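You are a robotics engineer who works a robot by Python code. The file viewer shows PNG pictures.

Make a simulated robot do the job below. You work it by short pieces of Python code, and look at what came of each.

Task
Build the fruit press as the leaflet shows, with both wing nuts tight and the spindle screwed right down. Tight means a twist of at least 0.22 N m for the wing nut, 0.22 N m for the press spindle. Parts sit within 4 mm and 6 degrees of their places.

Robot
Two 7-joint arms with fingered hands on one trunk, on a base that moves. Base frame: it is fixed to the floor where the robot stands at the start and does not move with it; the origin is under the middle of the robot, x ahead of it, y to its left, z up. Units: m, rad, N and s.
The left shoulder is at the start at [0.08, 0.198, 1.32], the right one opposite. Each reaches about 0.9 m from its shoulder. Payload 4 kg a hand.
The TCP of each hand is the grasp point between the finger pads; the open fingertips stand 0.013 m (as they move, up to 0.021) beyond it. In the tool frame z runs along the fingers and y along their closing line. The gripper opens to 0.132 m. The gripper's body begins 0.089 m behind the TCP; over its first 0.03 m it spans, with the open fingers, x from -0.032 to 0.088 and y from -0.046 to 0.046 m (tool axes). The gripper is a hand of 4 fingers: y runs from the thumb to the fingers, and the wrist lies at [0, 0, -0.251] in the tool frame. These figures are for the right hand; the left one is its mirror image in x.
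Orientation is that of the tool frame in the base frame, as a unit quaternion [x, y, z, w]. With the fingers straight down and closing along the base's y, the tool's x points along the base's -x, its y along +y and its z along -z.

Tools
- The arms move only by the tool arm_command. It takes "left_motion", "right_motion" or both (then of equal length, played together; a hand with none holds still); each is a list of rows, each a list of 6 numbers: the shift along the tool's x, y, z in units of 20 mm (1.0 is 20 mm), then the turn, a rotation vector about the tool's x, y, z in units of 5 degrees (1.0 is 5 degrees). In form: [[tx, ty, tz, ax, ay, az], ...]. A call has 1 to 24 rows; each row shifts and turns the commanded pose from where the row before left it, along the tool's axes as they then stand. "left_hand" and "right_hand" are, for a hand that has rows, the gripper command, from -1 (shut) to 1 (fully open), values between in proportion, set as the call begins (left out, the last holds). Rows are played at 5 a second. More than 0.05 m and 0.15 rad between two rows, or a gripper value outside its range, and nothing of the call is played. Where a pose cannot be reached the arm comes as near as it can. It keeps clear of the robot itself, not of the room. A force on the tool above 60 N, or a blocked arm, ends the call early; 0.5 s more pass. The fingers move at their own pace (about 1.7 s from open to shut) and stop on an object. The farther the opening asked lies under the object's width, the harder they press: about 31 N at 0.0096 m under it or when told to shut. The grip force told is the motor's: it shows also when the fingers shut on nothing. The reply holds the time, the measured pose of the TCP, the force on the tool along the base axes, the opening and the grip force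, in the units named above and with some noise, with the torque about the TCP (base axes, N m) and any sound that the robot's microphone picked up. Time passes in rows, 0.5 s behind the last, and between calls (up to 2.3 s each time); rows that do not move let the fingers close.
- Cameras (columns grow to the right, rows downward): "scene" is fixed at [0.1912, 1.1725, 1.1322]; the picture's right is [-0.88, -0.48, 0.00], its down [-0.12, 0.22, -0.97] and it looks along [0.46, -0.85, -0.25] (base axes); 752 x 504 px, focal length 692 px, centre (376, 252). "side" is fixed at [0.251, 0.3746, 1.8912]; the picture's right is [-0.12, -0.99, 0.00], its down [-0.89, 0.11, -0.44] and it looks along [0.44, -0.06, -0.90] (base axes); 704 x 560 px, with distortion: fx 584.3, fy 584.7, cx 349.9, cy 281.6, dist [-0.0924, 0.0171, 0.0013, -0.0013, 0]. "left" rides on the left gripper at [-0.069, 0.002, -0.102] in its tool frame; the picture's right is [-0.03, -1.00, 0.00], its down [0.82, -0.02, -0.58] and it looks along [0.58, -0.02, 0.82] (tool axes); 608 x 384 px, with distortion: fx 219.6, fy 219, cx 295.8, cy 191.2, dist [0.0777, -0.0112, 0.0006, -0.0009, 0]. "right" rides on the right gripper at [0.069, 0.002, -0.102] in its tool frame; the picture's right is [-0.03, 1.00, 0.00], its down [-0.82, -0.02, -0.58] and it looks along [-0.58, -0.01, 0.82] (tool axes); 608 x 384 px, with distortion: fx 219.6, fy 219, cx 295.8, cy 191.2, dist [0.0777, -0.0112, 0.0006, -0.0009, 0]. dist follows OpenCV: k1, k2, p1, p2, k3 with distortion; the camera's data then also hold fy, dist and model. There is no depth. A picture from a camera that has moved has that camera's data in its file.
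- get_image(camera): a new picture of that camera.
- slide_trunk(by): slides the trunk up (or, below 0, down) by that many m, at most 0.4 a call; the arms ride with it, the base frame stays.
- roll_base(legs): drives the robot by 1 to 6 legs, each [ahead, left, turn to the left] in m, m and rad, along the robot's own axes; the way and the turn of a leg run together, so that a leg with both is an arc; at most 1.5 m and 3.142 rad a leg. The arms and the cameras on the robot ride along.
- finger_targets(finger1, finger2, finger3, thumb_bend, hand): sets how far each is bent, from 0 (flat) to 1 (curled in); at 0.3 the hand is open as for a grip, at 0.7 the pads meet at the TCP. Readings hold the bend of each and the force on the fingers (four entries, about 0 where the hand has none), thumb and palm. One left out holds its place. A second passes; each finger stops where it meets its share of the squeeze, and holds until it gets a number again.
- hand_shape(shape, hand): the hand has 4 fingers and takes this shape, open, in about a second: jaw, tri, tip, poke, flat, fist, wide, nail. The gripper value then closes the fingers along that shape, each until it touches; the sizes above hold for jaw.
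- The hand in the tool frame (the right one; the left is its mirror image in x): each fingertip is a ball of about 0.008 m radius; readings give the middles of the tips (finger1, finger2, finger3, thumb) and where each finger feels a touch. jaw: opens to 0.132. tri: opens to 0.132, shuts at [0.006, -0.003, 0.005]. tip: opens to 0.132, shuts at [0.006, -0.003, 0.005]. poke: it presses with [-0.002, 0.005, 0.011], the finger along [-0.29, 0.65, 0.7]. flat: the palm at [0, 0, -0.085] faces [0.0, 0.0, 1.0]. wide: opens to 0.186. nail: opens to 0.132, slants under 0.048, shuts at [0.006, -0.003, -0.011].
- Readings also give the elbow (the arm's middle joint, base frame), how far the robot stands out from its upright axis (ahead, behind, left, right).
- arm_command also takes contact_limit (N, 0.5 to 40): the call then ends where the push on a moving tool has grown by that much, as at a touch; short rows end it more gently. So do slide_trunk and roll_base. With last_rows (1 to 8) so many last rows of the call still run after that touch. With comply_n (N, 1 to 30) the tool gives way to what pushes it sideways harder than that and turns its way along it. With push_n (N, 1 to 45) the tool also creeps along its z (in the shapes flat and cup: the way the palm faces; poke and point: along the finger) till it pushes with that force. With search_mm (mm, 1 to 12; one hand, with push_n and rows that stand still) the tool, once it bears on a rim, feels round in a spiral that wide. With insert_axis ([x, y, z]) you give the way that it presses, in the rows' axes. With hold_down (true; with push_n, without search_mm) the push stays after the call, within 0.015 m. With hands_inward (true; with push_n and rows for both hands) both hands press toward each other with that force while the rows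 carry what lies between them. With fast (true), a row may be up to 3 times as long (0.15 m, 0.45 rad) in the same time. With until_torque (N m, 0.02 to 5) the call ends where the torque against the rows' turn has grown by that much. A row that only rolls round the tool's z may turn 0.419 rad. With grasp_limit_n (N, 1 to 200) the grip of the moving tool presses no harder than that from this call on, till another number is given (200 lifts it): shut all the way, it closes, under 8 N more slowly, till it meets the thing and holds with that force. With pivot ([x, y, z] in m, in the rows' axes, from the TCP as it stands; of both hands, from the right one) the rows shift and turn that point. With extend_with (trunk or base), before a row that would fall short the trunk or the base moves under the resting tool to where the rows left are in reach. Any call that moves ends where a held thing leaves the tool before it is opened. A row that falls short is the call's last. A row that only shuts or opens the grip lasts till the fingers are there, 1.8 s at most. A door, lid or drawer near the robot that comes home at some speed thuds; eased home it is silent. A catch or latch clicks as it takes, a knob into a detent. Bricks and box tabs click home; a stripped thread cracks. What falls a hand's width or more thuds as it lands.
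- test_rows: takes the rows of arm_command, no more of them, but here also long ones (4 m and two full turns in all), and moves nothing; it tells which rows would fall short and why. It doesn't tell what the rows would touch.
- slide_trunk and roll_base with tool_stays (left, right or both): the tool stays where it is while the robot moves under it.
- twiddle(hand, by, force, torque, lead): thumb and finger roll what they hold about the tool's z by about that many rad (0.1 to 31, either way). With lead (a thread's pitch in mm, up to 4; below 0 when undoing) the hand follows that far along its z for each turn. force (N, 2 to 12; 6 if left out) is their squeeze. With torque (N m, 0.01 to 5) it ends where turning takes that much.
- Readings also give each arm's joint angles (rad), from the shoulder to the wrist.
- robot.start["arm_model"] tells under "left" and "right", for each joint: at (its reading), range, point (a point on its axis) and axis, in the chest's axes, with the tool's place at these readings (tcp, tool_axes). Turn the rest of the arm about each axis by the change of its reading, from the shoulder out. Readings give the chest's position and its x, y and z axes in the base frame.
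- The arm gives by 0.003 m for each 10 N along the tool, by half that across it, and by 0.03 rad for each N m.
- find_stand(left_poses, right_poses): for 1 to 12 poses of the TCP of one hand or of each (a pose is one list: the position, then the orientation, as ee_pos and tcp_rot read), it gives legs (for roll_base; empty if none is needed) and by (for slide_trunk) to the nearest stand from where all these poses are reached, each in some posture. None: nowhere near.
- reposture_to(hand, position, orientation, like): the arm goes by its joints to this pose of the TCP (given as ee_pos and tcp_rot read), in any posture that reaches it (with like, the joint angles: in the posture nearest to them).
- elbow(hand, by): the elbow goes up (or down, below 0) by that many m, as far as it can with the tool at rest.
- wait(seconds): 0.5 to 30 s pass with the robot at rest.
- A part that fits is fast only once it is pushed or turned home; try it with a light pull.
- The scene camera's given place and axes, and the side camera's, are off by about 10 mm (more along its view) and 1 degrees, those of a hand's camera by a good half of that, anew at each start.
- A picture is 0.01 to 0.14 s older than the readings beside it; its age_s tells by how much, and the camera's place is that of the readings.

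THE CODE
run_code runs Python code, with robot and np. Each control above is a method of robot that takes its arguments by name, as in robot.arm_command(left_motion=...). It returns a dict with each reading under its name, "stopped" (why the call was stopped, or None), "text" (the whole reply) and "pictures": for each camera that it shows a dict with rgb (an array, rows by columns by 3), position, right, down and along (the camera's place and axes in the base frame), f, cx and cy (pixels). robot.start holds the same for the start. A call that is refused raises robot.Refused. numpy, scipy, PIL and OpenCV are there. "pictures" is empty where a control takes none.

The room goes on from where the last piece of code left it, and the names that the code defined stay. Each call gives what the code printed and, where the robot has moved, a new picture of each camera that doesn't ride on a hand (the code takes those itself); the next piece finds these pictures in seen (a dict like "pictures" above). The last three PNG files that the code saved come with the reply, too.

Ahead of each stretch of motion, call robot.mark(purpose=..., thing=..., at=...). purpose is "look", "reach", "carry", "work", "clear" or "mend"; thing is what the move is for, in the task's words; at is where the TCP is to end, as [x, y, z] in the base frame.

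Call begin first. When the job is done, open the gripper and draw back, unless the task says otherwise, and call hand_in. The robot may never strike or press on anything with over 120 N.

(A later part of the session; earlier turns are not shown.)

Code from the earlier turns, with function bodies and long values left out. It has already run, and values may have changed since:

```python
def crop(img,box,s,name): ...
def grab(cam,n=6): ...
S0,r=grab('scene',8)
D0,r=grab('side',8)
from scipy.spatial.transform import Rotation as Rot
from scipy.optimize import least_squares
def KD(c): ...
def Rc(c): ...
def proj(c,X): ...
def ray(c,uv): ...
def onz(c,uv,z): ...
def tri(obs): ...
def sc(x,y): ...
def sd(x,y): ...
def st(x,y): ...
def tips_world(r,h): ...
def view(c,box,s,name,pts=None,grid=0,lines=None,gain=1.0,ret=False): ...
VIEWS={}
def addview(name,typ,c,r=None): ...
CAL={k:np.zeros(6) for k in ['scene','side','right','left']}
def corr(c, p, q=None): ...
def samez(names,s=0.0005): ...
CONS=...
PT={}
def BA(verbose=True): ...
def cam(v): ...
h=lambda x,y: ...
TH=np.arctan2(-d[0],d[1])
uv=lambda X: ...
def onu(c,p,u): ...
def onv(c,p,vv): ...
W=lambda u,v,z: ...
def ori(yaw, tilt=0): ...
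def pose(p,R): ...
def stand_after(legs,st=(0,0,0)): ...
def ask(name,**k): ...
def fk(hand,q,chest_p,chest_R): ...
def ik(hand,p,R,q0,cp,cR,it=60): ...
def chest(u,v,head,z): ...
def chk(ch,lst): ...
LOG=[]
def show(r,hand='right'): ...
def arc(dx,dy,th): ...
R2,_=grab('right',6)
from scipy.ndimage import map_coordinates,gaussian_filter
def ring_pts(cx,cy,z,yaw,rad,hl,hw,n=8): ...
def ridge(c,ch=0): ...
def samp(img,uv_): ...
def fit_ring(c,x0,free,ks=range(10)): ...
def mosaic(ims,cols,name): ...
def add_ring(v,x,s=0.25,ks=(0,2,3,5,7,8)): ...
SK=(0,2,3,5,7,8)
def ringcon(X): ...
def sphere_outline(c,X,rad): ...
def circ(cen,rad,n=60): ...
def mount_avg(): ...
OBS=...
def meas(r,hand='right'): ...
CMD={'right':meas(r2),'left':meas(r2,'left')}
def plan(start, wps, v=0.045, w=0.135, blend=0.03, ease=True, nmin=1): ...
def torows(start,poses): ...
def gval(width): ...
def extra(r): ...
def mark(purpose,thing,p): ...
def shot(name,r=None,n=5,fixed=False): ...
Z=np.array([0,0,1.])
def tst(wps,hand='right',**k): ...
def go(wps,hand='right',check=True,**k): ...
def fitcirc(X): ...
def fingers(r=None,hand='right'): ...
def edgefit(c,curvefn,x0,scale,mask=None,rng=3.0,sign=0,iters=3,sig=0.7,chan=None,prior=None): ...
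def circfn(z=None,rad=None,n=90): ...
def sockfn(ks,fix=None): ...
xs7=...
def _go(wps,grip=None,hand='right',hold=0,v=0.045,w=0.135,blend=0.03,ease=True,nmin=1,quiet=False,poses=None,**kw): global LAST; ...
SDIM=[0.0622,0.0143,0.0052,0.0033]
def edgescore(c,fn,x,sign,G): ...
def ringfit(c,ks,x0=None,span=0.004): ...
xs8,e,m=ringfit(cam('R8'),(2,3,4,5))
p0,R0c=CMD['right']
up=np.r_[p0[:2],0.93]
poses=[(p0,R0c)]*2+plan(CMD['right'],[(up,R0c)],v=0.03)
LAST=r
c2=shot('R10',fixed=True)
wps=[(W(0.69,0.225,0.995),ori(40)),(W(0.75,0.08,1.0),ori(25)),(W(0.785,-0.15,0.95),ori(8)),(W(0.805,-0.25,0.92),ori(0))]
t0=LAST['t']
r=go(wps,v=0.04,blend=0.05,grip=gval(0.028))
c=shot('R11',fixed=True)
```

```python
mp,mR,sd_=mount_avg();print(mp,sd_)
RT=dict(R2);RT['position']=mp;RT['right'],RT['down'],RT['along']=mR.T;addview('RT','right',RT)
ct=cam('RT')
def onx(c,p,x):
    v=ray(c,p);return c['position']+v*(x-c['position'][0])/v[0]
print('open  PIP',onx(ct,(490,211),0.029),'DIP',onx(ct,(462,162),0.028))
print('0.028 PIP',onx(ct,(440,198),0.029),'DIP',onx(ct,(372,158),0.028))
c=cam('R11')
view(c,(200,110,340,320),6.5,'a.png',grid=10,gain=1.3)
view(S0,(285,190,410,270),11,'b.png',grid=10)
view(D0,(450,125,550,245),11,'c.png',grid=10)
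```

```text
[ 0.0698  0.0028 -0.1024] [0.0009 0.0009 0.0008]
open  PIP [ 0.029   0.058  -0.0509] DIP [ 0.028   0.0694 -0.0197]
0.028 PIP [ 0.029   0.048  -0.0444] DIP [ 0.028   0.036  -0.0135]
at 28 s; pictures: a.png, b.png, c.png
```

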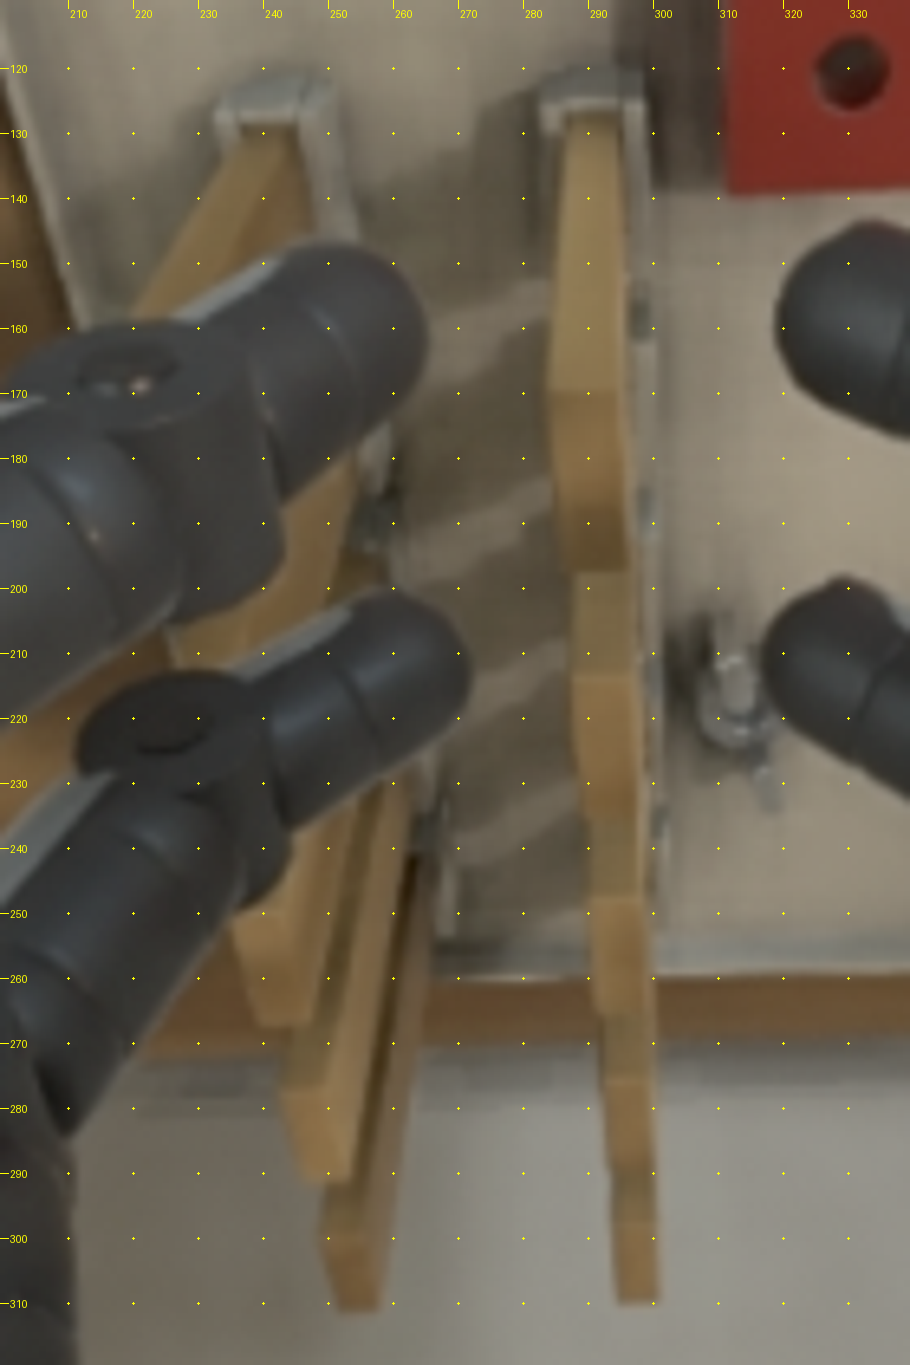

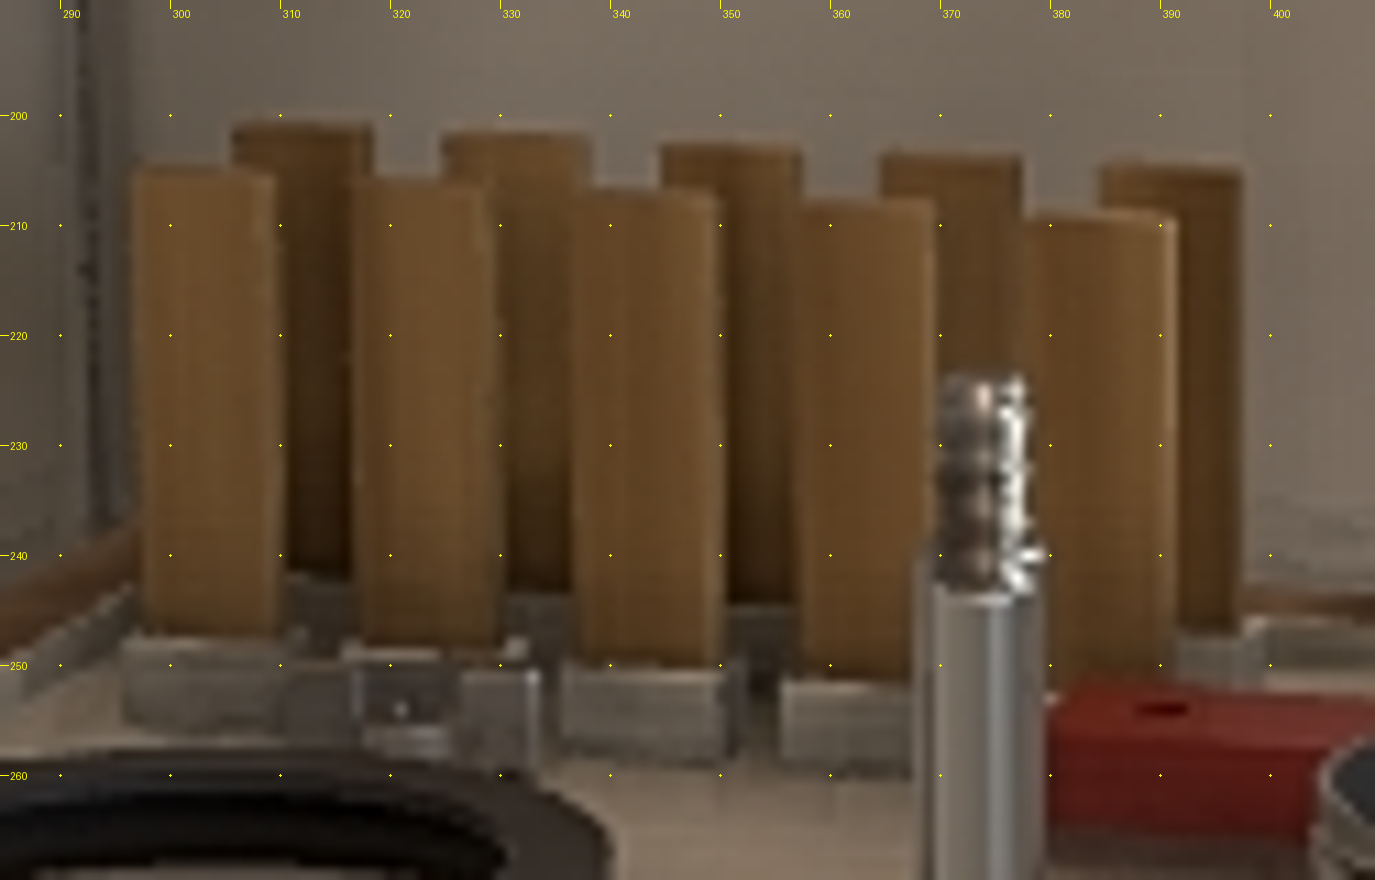

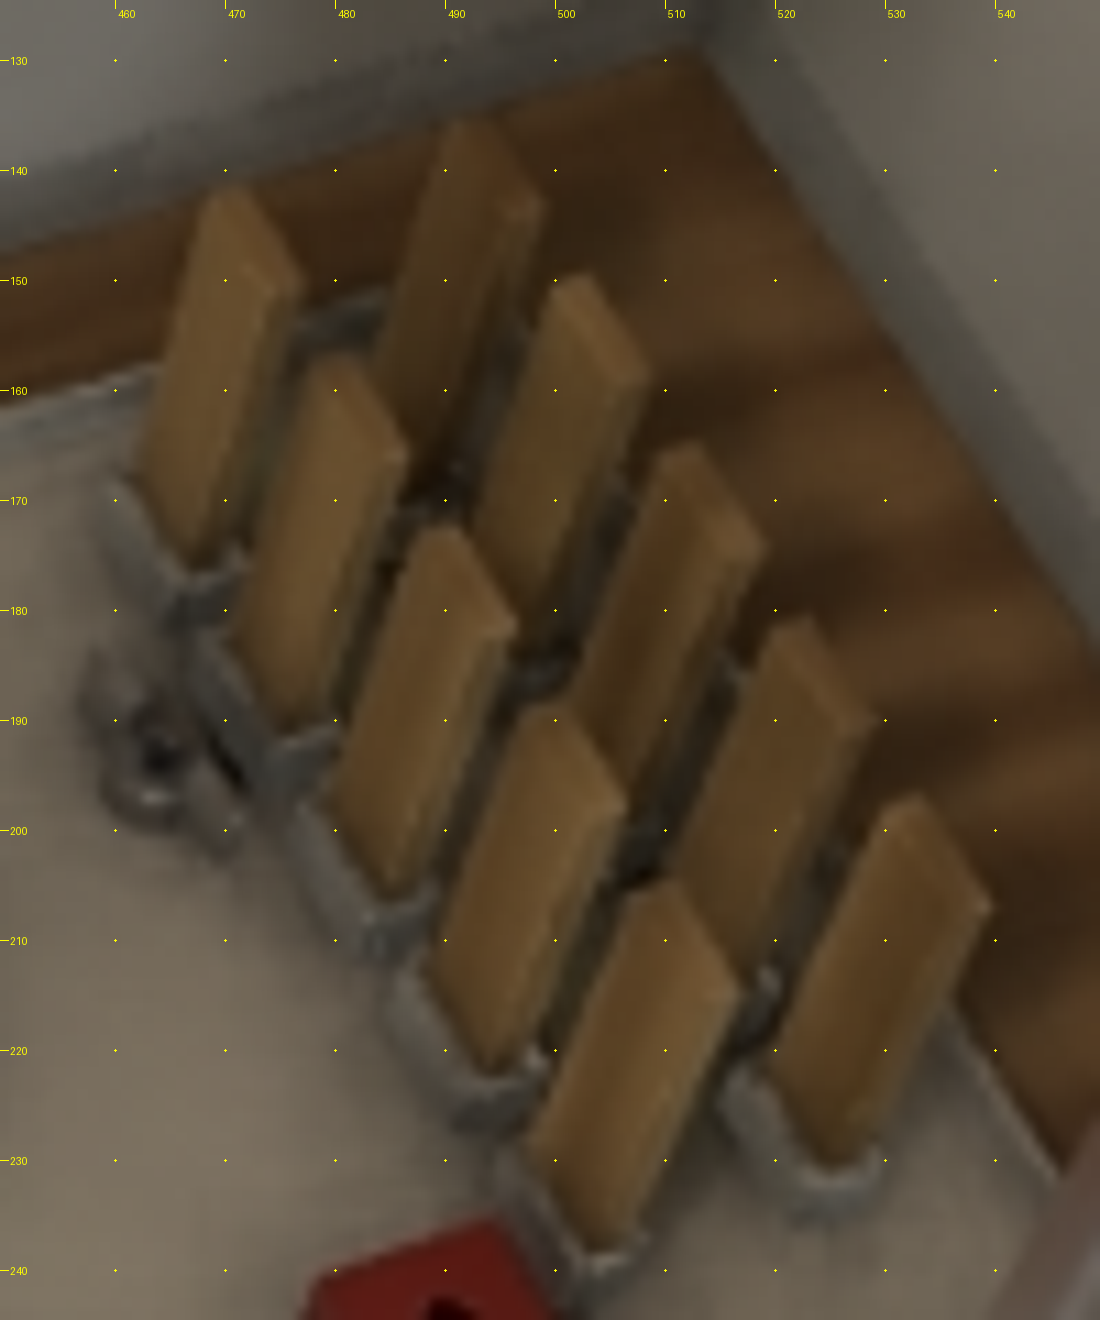

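```python
OBS=[o for o in OBS if not o[1].startswith('stave') and o[1] not in('basket','pan','hoop')]
for n in ('basket','pan'): PT.pop(n,None)
nm=['stave %s%d'%(a,i) for a in 'AB' for i in range(1,6)]
for n,p in zip(nm,[(303,204.9),(322.6,205.8),(343,206.7),(363.3,207.7),(384.7,208.7),(312,200.8),(331.5,201.6),(351,202.6),(371,203.6),(391,204.5)]):OBS.append(('S0',n,p,.5))
for n,p in zip(nm,[(473,146.2),(482.8,161.3),(492.5,177),(502.3,193),(512.5,209.4),(495.3,139.7),(504.6,154.4),(515,170),(524.8,185.8),(535.2,202)]):OBS.append(('D0',n,p,.5))
for n,p in {'stave A5':(290.5,184.1),'stave A4':(293,224.6),'stave A3':(294.8,256.5),'stave A2':(296.3,282.6),'stave A1':(297.4,304),'stave B1':(253.6,305.6),'stave B2':(247.9,284.5),'sleeve1':(154.7,96.2),'beamhole1':(330.6,120.6),'plate stem':(502,131.3)}.items():OBS.append(('R11',n,p,.6))
CONS.append(samez(nm,0.0002))
for v in ('R7','R8','R9'):
    x,e,m=ringfit(cam(v),(2,3,4,5));print(v,uv(x[:3]),x[3],m,len(e))
    cs=ring_pts(*x,0.0622,.015,.007).mean(1)
    for k in (2,3,5): OBS.append((v,'sock%d'%k,tuple(proj(cam(v),cs[k])[0]),0.35))
OBS+=[('R3','beamhole1',(74.8,184.7),.7),('R5','beamhole1',(43.3,265.7),1.0),('R4','beamhole1',(31.5,221.5),1.0),('R3','boardFR',(383,139.3),.7),('R3','rodR foot',(351.3,203.5),.8)]
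s=BA()
for n in sorted(PT): print(n,uv(PT[n]))
print('poses',(s.x[24:24+6*11].reshape(-1,6)*1000).round(1))
c=cam('R11');A=onz(c,[(284.2,170),(294.5,169.8),(296.2,197),(287,197.2)],PT['stave A5'][2]);print([uv(a) for a in A])
print('holder top',uv(onu(c,(290.5,126),0.8165)))
```

```text
R7 [0.672  0.2355 0.8069] 0.2134819182098552 0.2810136394910823 197
R8 [0.6713 0.2345 0.8071] 0.21465865764595493 0.39062170263769824 190
R9 [0.6717 0.2346 0.8068] 0.21422571027960352 0.29898144564025564 199
S0 rms 0.32 []
D0 rms 0.28 []
R0 rms 0.11 []
R1 rms 0.18 []
R2 rms 0.23 []
RT rms 0.23 []
R3 rms 0.9 [('boardFR', [2.1, 0.3])]
R4 rms 0.33 []
R5 rms 0.17 []
R7 rms 0.07 []
R8 rms 0.08 []
R9 rms 0.05 []
R11 rms 0.16 []
scene [ 0.25 -0.37  0.08] [-6.3 -1.9 -0.6]
side [-0.07  0.44  0.71] [10.6  1.9  4.6]
right [-0.04  0.21  0.12] [-0.4 -3.7 -0. ]
left [-0.  0.  0.] [ 0.  0. -0.]
beamhole1 [ 0.8049 -0.2137  0.7902]
beamhole2 [ 0.5743 -0.2153  0.79  ]
boardBL [0.7721 0.372  0.7815]
boardFL [0.5753 0.3727 0.781 ]
boardFR [0.5729 0.0962 0.7808]
hoop [ 0.9472 -0.0867  0.7866]
lfA [0.8531 0.2616 0.7808]
lfB [0.8632 0.3473 0.781 ]
lfC [0.8935 0.343  0.8351]
lfD [0.883  0.2577 0.835 ]
plate stem [ 0.8013 -0.0904  0.8476]
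rodL foot [0.6738 0.3493 0.7816]
rodL top [0.6739 0.3491 0.9718]
rodR foot [0.6712 0.1193 0.7817]
rodR top [0.6712 0.1192 0.9716]
sleeve1 [ 0.7525 -0.3116  0.9138]
sleeve2 [ 0.7023 -0.3121  0.9138]
sock0 [0.6728 0.2965 0.8063]
sock2 [0.6135 0.2541 0.8063]
sock3 [0.6132 0.2158 0.8062]
sock5 [0.6719 0.1725 0.8062]
sock7 [0.7311 0.215  0.8063]
sock8 [0.7314 0.2533 0.8063]
spindle [ 0.6024 -0.3143  0.8702]
spout [0.5547 0.2356 0.7864]
stave A1 [ 1.0061 -0.2546  0.8748]
stave A2 [ 0.9614 -0.255   0.8748]
stave A3 [ 0.9161 -0.2553  0.8748]
stave A4 [ 0.8715 -0.2554  0.8748]
stave A5 [ 0.8267 -0.2558  0.8748]
stave B1 [ 1.0064 -0.3094  0.8748]
stave B2 [ 0.9617 -0.3098  0.8748]
stave B3 [ 0.9163 -0.3107  0.8748]
stave B4 [ 0.8715 -0.3105  0.8748]
stave B5 [ 0.8271 -0.311   0.8748]
poses [[-0.2 -0.5 -0.1  0.1 -0.   0.1]
 [-1.  -0.3 -1.4 -0.  -0.3  0.1]
 [ 0.6  0.5  2.1 -0.3  0.2  0.1]
 [-0.2 -0.1  0.3 -0.1 -0.   0. ]
 [ 0.6  0.6 -0.2 -0.3  0.1  0.2]
 [ 0.   0.3 -0.2 -0.1 -0.1 -0.1]
 [ 0.  -0.1  0.1  0.   0.1  0. ]
 [-1.  -0.1  0.2  0.  -0.7 -0.2]
 [ 0.2 -0.4  0.1  0.4  0.3 -0.2]
 [-0.3 -0.2  0.   0.1 -0.1 -0.1]
 [ 0.4 -0.2 -0.2  0.2  0.1  0.1]]
[array([ 0.8134, -0.26  ,  0.8748]), array([ 0.8135, -0.2521,  0.8748]), array([ 0.8394, -0.2516,  0.8748]), array([ 0.8393, -0.2592,  0.8748])]
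holder top [ 0.8165 -0.2569  0.7671]
at 28 s; pictures: none, as the robot has not moved
```

```python
def vpose(name):
    c=VIEWS[name][1];R=Rc(c)@mR.T;return c['position']-R@mp,R
def sync(name=None,g=0.7,gr=0.8):
    if name is None: pm,Rm=meas(LAST)
    else: pm,Rm=vpose(name)
    p,R=CMD['right']
    CMD['right']=(p+g*(pm-p),R@Rot.from_rotvec(gr*Rot.from_matrix(R.T@Rm).as_rotvec()).as_matrix())
STV={}
for i in range(5):
    STV['A%d'%(5-i)]=W(0.8267+0.0449*i,-0.2558+0.0003*i,0.875);STV['B%d'%(5-i)]=W(0.8269+0.0449*i,-0.3110+0.0003*i,0.875)
sync('R11',0.9,0.9)
g=STV['A5']-0.007*Z
mark('reach','stave',g)
r=go([(g+0.025*Z,ori(0.4)),(g,ori(0.4))],v=0.015,blend=0.015)
c=shot('R12')
def stave_lines(top,R,L=0.108):
    # R: columns = width, thickness, down
    cs=np.array([[a*0.013,b*0.004,0] for a,b in ((1,1),(1,-1),(-1,-1),(-1,1),(1,1))]);t=top+cs@R.T;b=t+R[:,2]*L
    return [t,b]+[np.linspace(t[i],b[i],6) for i in range(4)]
view(c,(200,60,400,260),6,'a.png',grid=20,lines=[proj(c,l) for l in stave_lines(STV['A5'],ori(0.4))],gain=1.3)
```

```text
t 29.2 stop None uvz [ 0.8266 -0.2549  0.8699] F [-0.1, -0.4, 0.4] T [0.04, -0.06, 0.04] w 0.0285 g 0.0 q [0.99, -0.103, 0.909, 1.082, 2.215, 2.426, 0.475]
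  err mm [-0.1  0.9  1.9] deg [ 0.14  0.22 -0.25] {"right joints allow a turn about the tool's z of": [2.793, -3.665]}
at 29 s; pictures: scene, side, a.png
```

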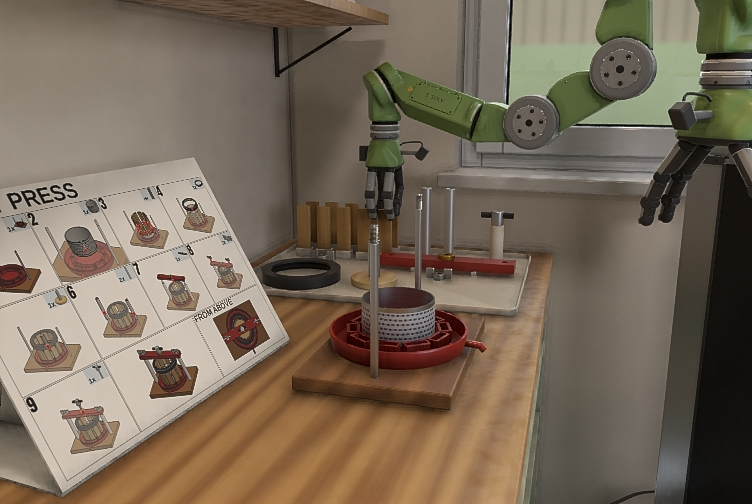

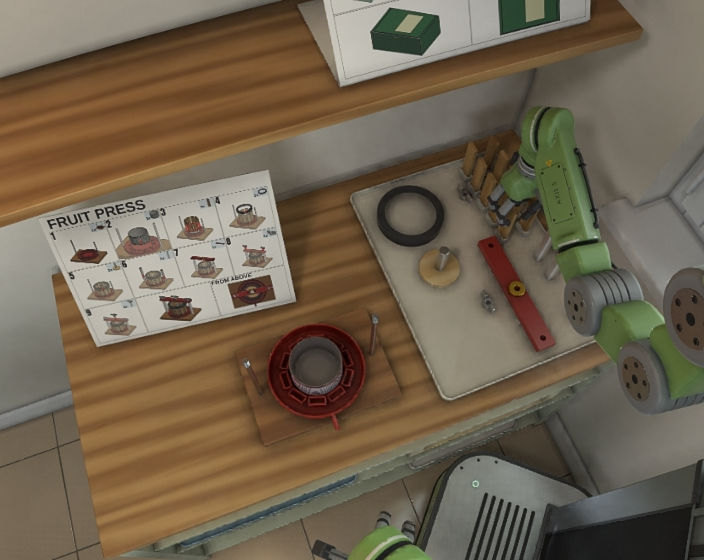

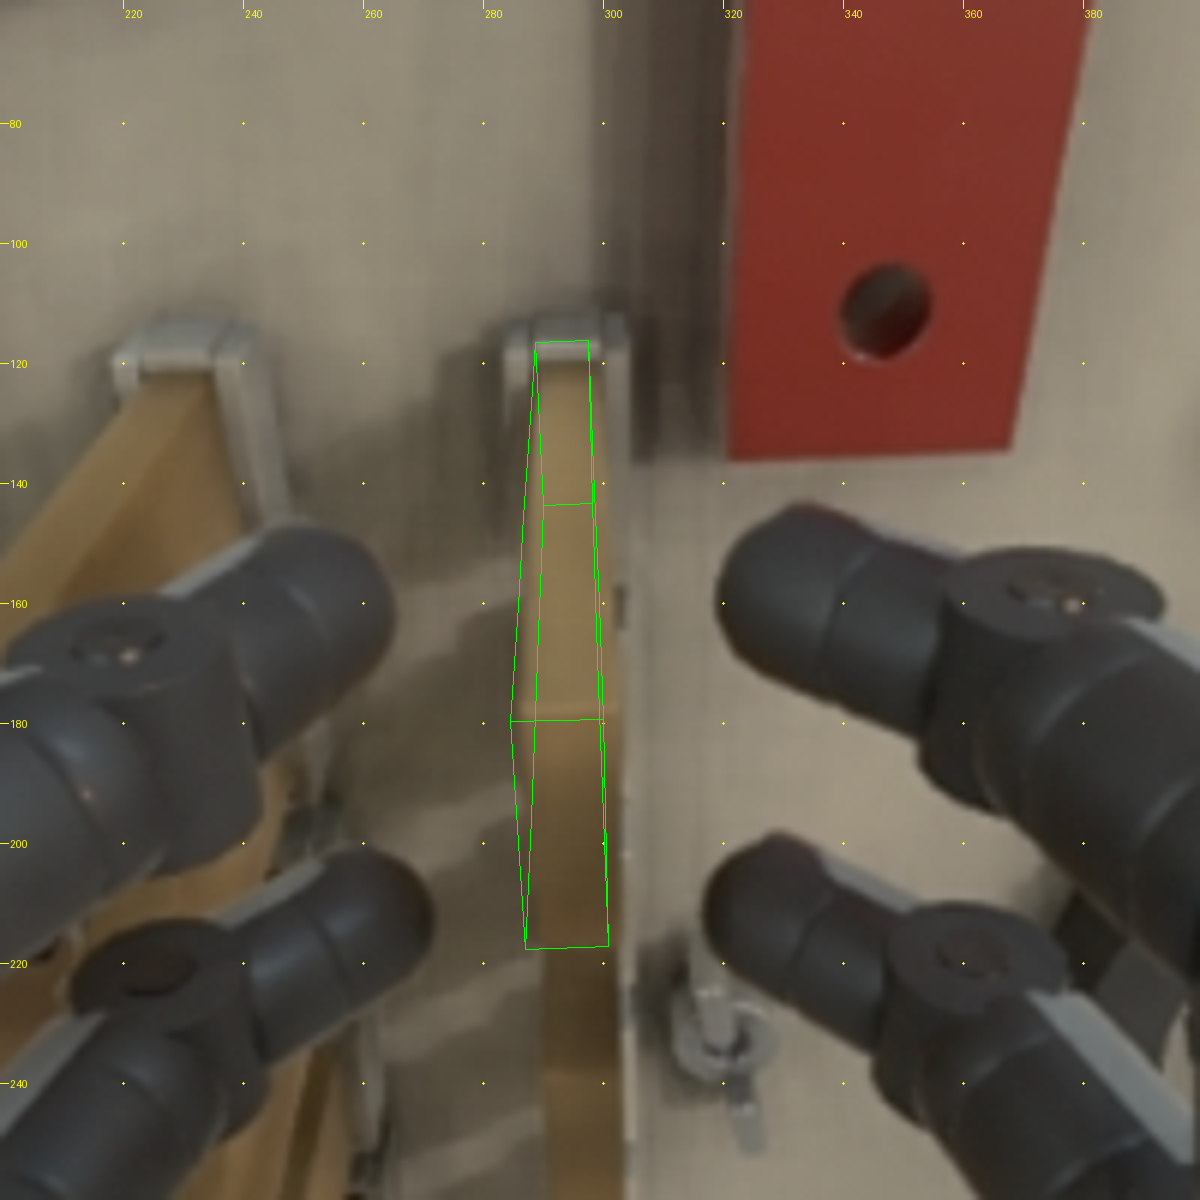

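```python
r=go([],hold=1,grip=-1,grasp_limit_n=24);fingers()
c=shot('R13')
view(c,(200,60,400,260),6,'a.png',grid=20,lines=[proj(c,l) for l in stave_lines(STV['A5'],ori(0.4))],gain=1.3)
```

```text
t 30.7 stop None uvz [ 0.8271 -0.2563  0.8673] F [-0.1, 0.2, 0.0] T [0.02, 0.02, 0.05] w 0.0016 g 21.7 q [0.99, -0.103, 0.906, 1.084, 2.217, 2.423, 0.476]
  err mm [ 0.4 -0.5 -0.7] deg [ 0.13  0.1  -0.14] {'right_mean force': [-0.19, -0.04, 0.1], "right joints allow a turn about the tool's z of": [2.793, -3.665]}
  bend [0.71, 0.7, 0.71, 0.72] forces [24.5, 16.0, 17.6, 0.0, 0.0, 0.0] tips [[0.0184, 0.0066, 0.0026], [-0.0184, 0.0086, 0.0042], [-0.018, -0.0072, 0.0037], [0.019, -0.0043, 0.0037]] touch [[0.0152, 0.0025, 0.0031], [-0.0151, 0.0053, 0.0043], [-0.015, -0.0046, 0.0043], None]
at 31 s; pictures: scene, side, a.png
```

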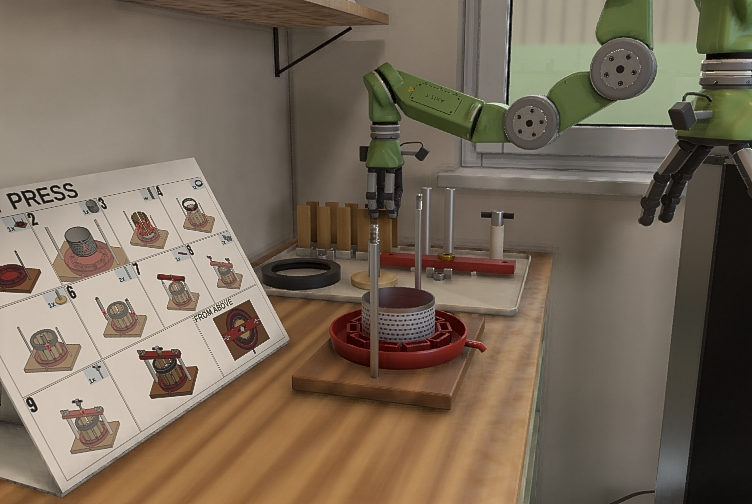

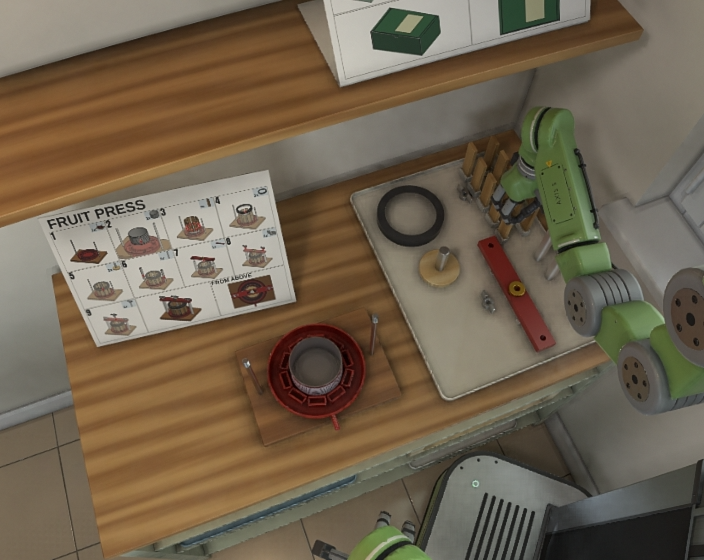

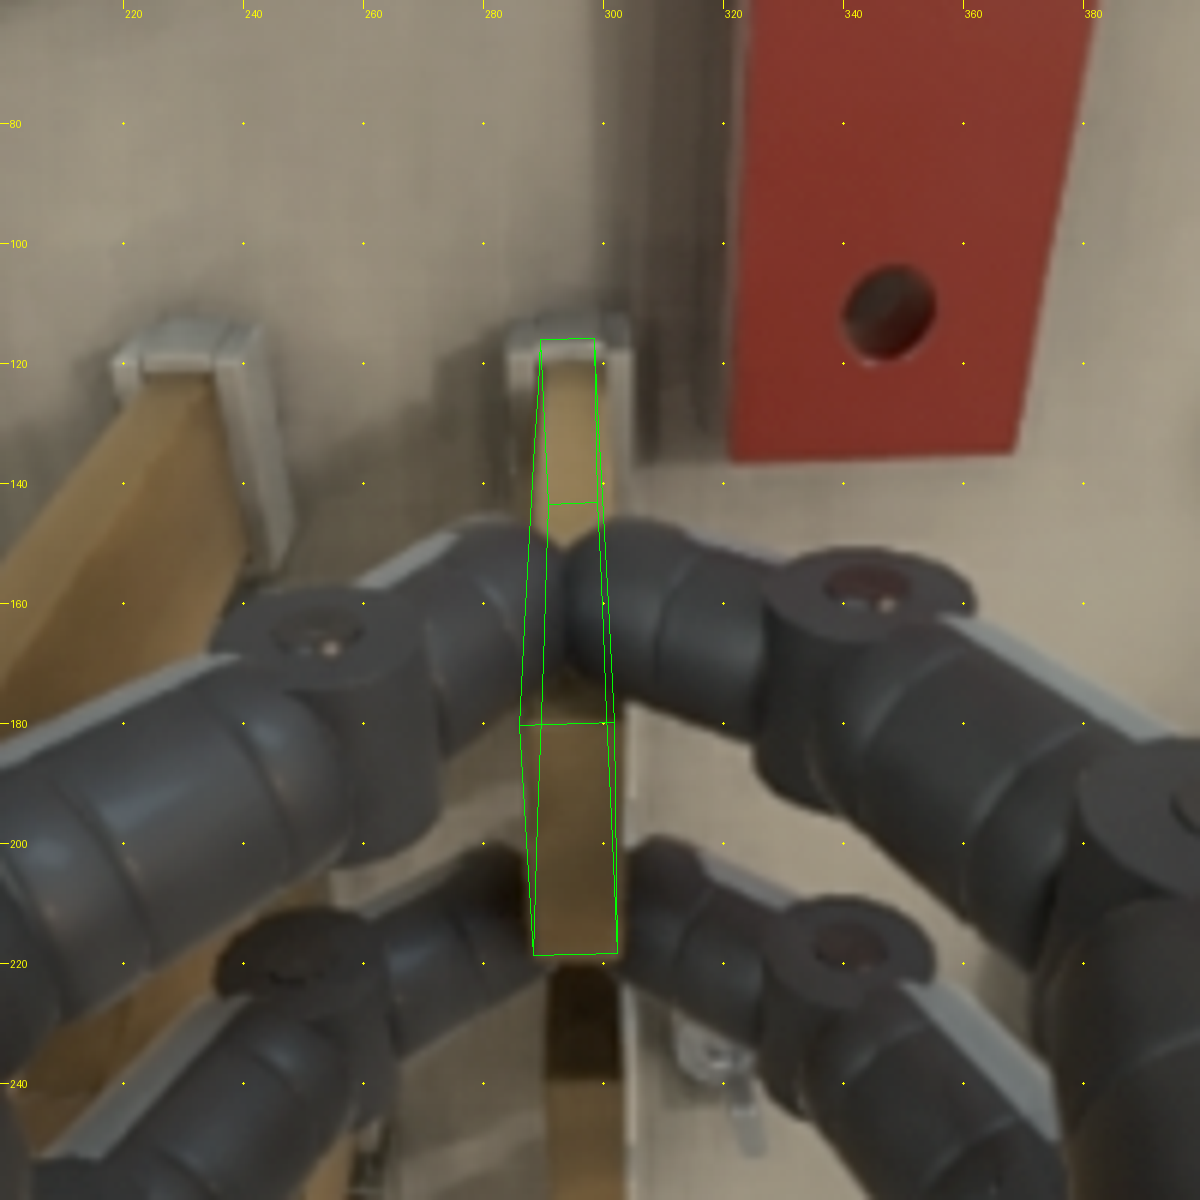

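```python
PC=np.mean([PT['sock%d'%k] for k in SK],0);PYAW=np.degrees(0.2141-TH);print(uv(PC),PYAW)
def sock(k):
    a=TH+np.radians(PYAW+90+36*k);return PC+0.0621*np.array([np.cos(a),np.sin(a),0])
sync('R13',0.5,0.7)
p0,R0c=CMD['right']
s5=sock(5);Rp=ori(PYAW)
mark('carry','stave',np.r_[s5[:2],0.891])
r=go([(p0+0.032*Z,R0c),(W(0.79,-0.20,0.925),R0c),(W(0.748,-0.08,0.98),Rp),(W(0.74,0.11,1.0),Rp),(W(0.70,0.176,1.0),Rp),(np.r_[s5[:2],0.995],Rp),(np.r_[s5[:2],0.957],Rp)],v=0.035,blend=0.03);fingers()
c=shot('R14',fixed=True)
p,R=vpose('R14')
pp=proj(c,sockfn(range(10),fix=SDIM)([PC[0],PC[1],PC[2],0.2141])[0])
view(c,(200,30,420,240),6,'a.png',grid=20,lines=[proj(c,l) for l in stave_lines(p+R@[0,0,-0.007],R)]+[[q,q+.2] for q in pp],gain=1.3)
view(cam('R14S'),(360,130,470,350),6,'b.png',lines=[proj(cam('R14S'),l) for l in stave_lines(p+R@[0,0,-0.007],R)])
```

```text
[0.6723 0.2345 0.8063] -0.6815785268271997
t 34.8 stop None uvz [0.6692 0.1738 0.9576] F [-0.3, 0.4, 0.1] T [0.02, 0.0, 0.0] w 0.0016 g 24.1 q [-0.11, -0.063, 1.164, 0.922, 1.976, 2.714, 1.349]
  err mm [-2.4  1.3  0.6] deg [-0.01 -0.11  0.25] {"right joints allow a turn about the tool's z of": [1.745, -4.712]}
  bend [0.71, 0.72, 0.71, 0.72] forces [0.0, 0.0, 0.1, 0.1, 0.0, 0.1] tips [[0.0184, 0.0066, 0.0026], [-0.0174, 0.0042, 0.0033], [-0.0183, -0.0059, 0.0028], [0.0187, -0.0044, 0.0034]] touch None
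at 35 s; pictures: scene, side, a.png, b.png
```

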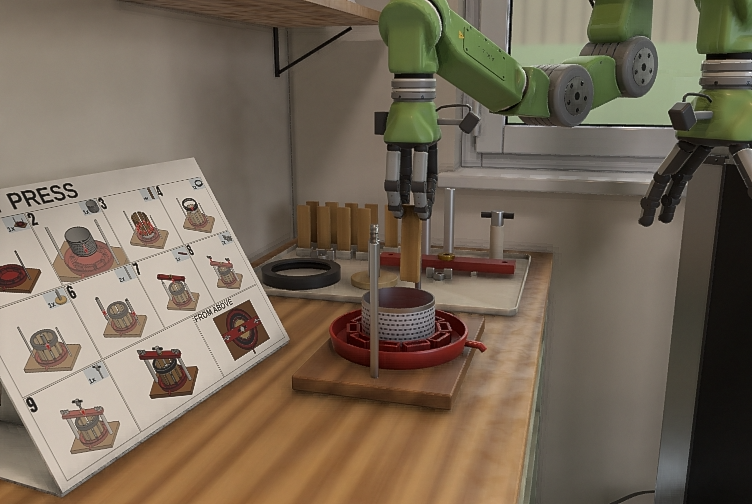

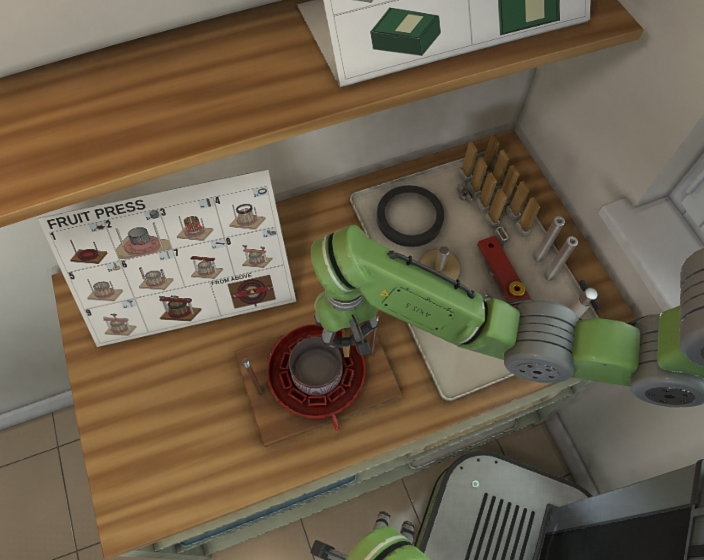

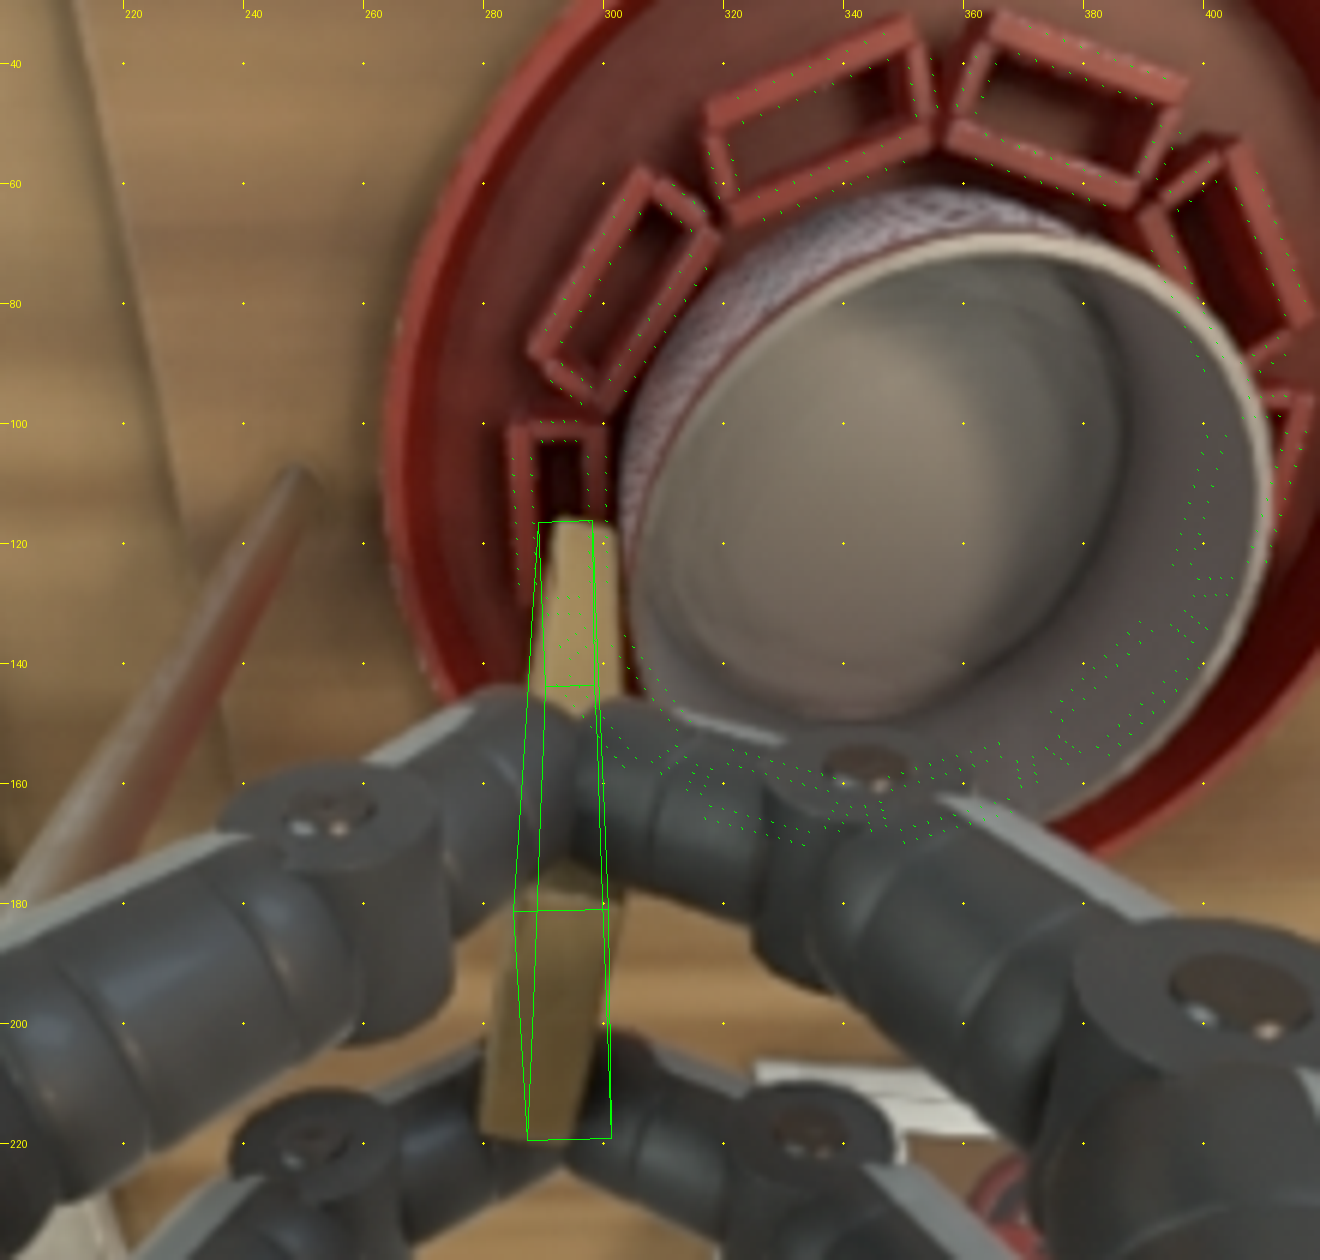

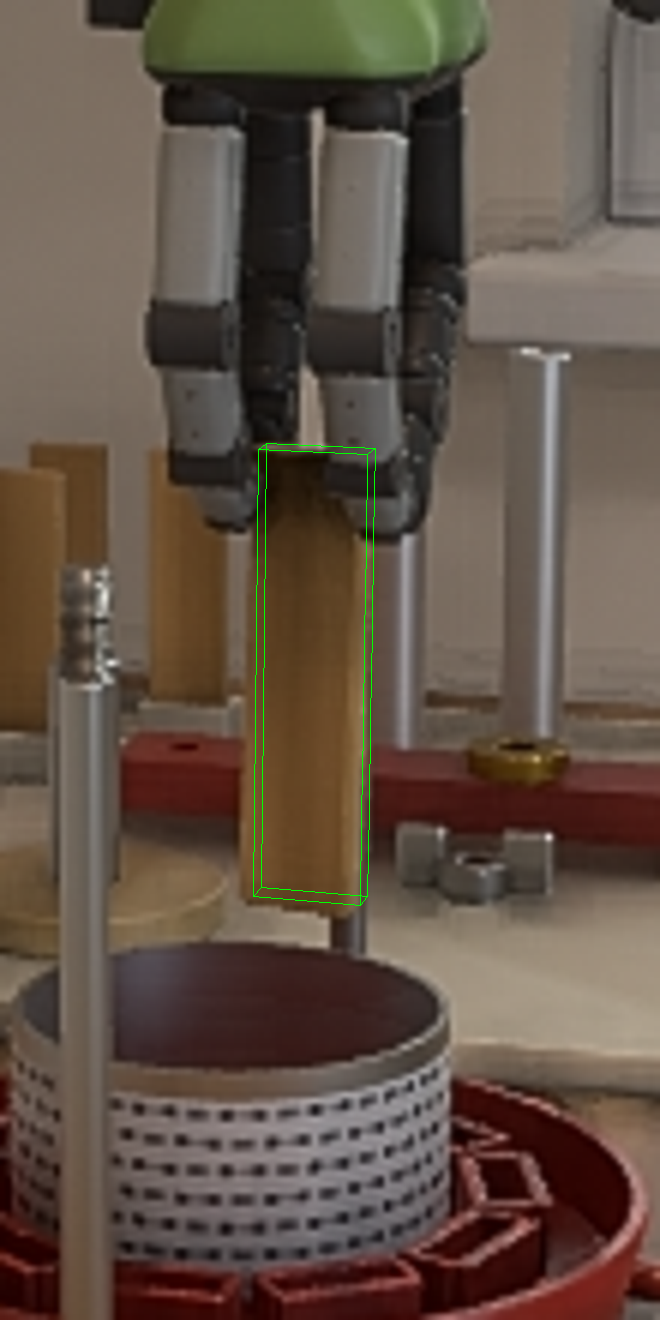

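```python
def toolcam(name):
    c=dict(VIEWS[name][1]);c['position']=mp;c['right'],c['down'],c['along']=mR.T
    return corr(c,CAL['right'])
SL=0.110
def stave_pnp(name,obs,x0,ps=(.002,.002,.002,.1,.1,.3)):
    ct=toolcam(name)
    def f(x):
        R=Rot.from_rotvec(x[3:]).as_matrix()
        return np.r_[(proj(ct,[x[:3]+R@np.array(q) for q,_ in obs])-np.array([p for _,p in obs])).ravel()/0.5,(x-x0)/np.array(ps)]
    s_=least_squares(f,x0);return s_.x,s_.fun
obs=[((.013,-.004,0),(286.6,177.6)),((.013,.004,0),(303.3,180)),((-.013,-.004,0),(279.2,218)),((-.013,.004,0),(294.6,219.5)),((.013,-.004,SL),(292.3,115.5)),((.013,.004,SL),(301.8,117.5))]
x,e=stave_pnp('R14',obs,np.array([0,0,-0.007,0,0,0]));print(x[:3],np.degrees(x[3:]),e.round(1))
p,R=vpose('R14');Rs=R@Rot.from_rotvec(x[3:]).as_matrix();top=p+R@x[:3]
print(uv(top),uv(top+Rs[:,2]*SL))
xr,e,m=ringfit(cam('R14'),(1,2,3,4));print(uv(xr[:3]),xr[3],m,len(e))
c=cam('R14')
mosaic([view(c,(250,90,340,240),7,None,ret=True,lines=[proj(c,l) for l in stave_lines(top,Rs,SL)],gain=1.3),view(cam('R14S'),(380,180,450,300),8.7,None,ret=True,lines=[proj(cam('R14S'),l) for l in stave_lines(top,Rs,SL)])],2,'a.png')
print(LAST['text'])
```

```text
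[ 0.003  -0.0015 -0.0094] [-1.1606 -1.3851 11.2335] [ 0.5  0.1 -0.7  0.3  1.3 -0.7 -0.9  0.3  0.7  0.4 -0.8 -0.4  1.5 -0.8 -1.2 -0.2 -0.2  0.7]
[0.6657 0.1725 0.9676] [0.6691 0.1743 0.8577]
[0.6715 0.2343 0.8067] 0.2197639756481424 0.29225913816300547 203
t: 34.8
left_ee_pos: [0.2342, 0.3266, 0.9747]
left_tcp_rot: [-0.502, 0.865, 0.0, -0.001]
left_force: [0.1, 0.1, -0.1]
left_wrist_torque: [0.0, 0.01, 0.01]
left_width: 0.1319
left_finger_force: 0.0
left_shape: jaw
left_bend: [0.3, 0.3, 0.3, 0.3]
left_finger forces: [0.0, 0.0, 0.0, 0.0, 0.1, 0.0]
left_fingertips: [[-0.0188, 0.0744, 0.0053], [0.0185, 0.0745, 0.004], [0.0177, -0.0738, 0.0055], [-0.0182, -0.0735, 0.0051]]
left_joint angles: [-0.054, -1.073, 1.648, 1.473, 1.897, 2.806, -2.763]
left_elbow: [0.0779, 0.0824, 1.1177]
right_ee_pos: [0.6132, 0.3193, 0.9576]
right_tcp_rot: [-0.109, 0.994, 0.0, 0.001]
right_force: [-0.3, 0.4, 0.1]
right_wrist_torque: [0.02, 0.0, 0.0]
right_width: 0.0016
right_finger_force: 24.1
right_shape: tip
right_bend: [0.71, 0.72, 0.71, 0.72]
right_finger forces: [0.0, 0.0, 0.1, 0.1, 0.0, 0.1]
right_fingertips: [[0.0184, 0.0066, 0.0026], [-0.0174, 0.0042, 0.0033], [-0.0183, -0.0059, 0.0028], [0.0187, -0.0044, 0.0034]]
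right_joint angles: [-0.11, -0.063, 1.164, 0.922, 1.976, 2.714, 1.349]
right_elbow: [0.493, 0.052, 1.1071]
right joints allow a turn about the tool's z of: [1.745, -4.712]
trunk travel left (down, up): [-0.726, 0.114]
robot x, y, heading: [0.2229, -0.0629, 1.053]
stands out: [0.585, 0.275, 0.275, 0.275]
chest position: [0.2235, -0.0613, 1.3212]
chest axes: [[0.4965, 0.868, -0.0021], [-0.868, 0.4965, -0.0001], [0.001, 0.0018, 1.0]]
at 35 s; pictures: a.png
```

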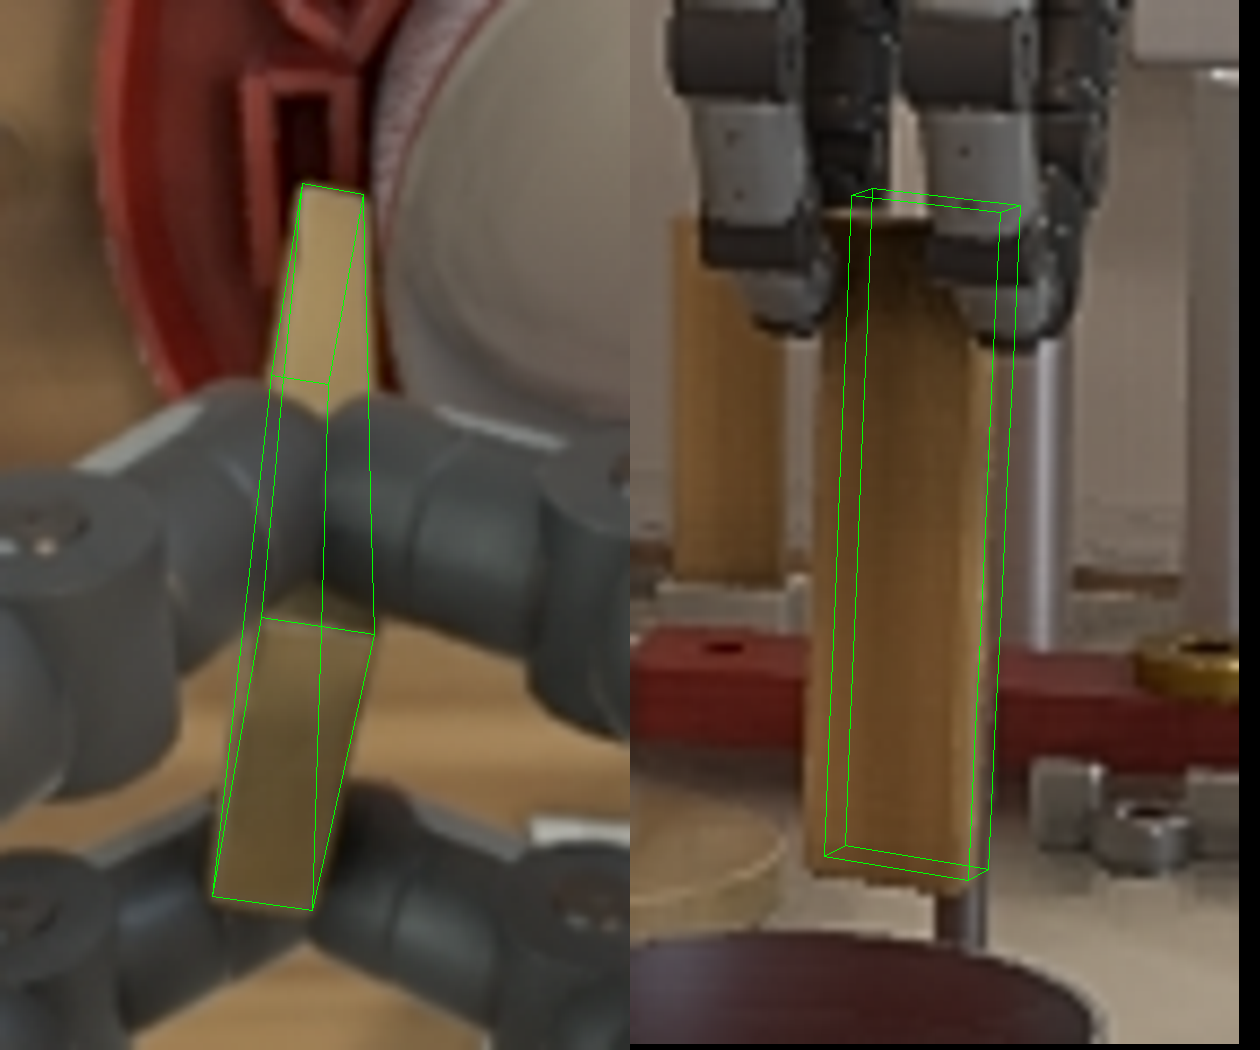

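```python
HW,HT=0.0134,0.0042
obs=[((HW,-HT,0),(286.6,177.6)),((HW,HT,0),(303.3,180)),((-HW,-HT,0),(279.2,218)),((-HW,HT,0),(294.6,219.5)),((HW,-HT,SL),(292.3,115.5)),((HW,HT,SL),(301.8,117.5))]
x,e=stave_pnp('R14',obs,np.array([0,0,-0.0065,0,0,0]),ps=(.002,.002,.0003,.1,.1,.3));print(x[:3],np.degrees(x[3:]),e.round(1))
Rh=Rot.from_rotvec(x[3:]).as_matrix();bh=x[:3]+Rh[:,2]*SL;print('bottom in tool',bh)
def place_pose(bh,Rh,bottom,yaw):
    R=ori(yaw)@Rh.T;return bottom-R@bh,R
sync('R14')
s6=sock(6)
tp,tR=place_pose(bh,Rh,s6+0.016*Z,PYAW+36);print(uv(tp))
p0,R0c=CMD['right']
mark('carry','stave',tp-0.032*Z)
r=go([(p0+W(0.008,0.008,0.012),ori(2)),(np.r_[tp[:2],0.968],tR),(tp,tR)],v=0.012,w=0.08,blend=0.012);fingers()
c=shot('R15',fixed=True)
p,R=vpose('R15')
pp=proj(c,sockfn(range(10),fix=SDIM)([PC[0],PC[1],PC[2],0.2141])[0])
mosaic([view(c,(240,60,360,240),6,None,ret=True,lines=[proj(c,l) for l in stave_lines(p+R@x[:3],R@Rh,SL)]+[[q,q+.2] for q in pp],gain=1.3),view(cam('R15S'),(330,180,440,350),6.3,None,ret=True,lines=[proj(cam('R15S'),l) for l in stave_lines(p+R@x[:3],R@Rh,SL)])],2,'a.png')
```

```text
[ 0.0009 -0.0016 -0.0066] [-1.1398 -0.9211 11.2152] [ 0.2  0.2 -0.4  0.5  1.  -1.1 -0.6 -0.   0.4  0.4 -0.5 -0.2  0.4 -0.8 -0.4 -0.2 -0.2  0.7]
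bottom in tool [-0.0011  0.0004  0.1034]
[0.7076 0.1854 0.9256]
t 39.2 stop None uvz [0.7072 0.1854 0.9236] F [0.8, -0.1, -0.4] T [0.01, 0.02, 0.0] w 0.0016 g 23.3 q [-0.068, 0.077, 1.082, 0.705, 2.208, 2.405, 0.737]
  err mm [-0.4  0.  -2. ] deg [-0.17 -0.09 -0.25] {"right joints allow a turn about the tool's z of": [2.618, -3.84]}
  bend [0.71, 0.72, 0.71, 0.72] forces [0.1, 0.0, 0.1, 0.0, 0.1, 0.0] tips [[0.0184, 0.0066, 0.0026], [-0.0174, 0.0042, 0.0033], [-0.0183, -0.0059, 0.0028], [0.0187, -0.0044, 0.0034]] touch None
at 39 s; pictures: scene, side, a.png
```

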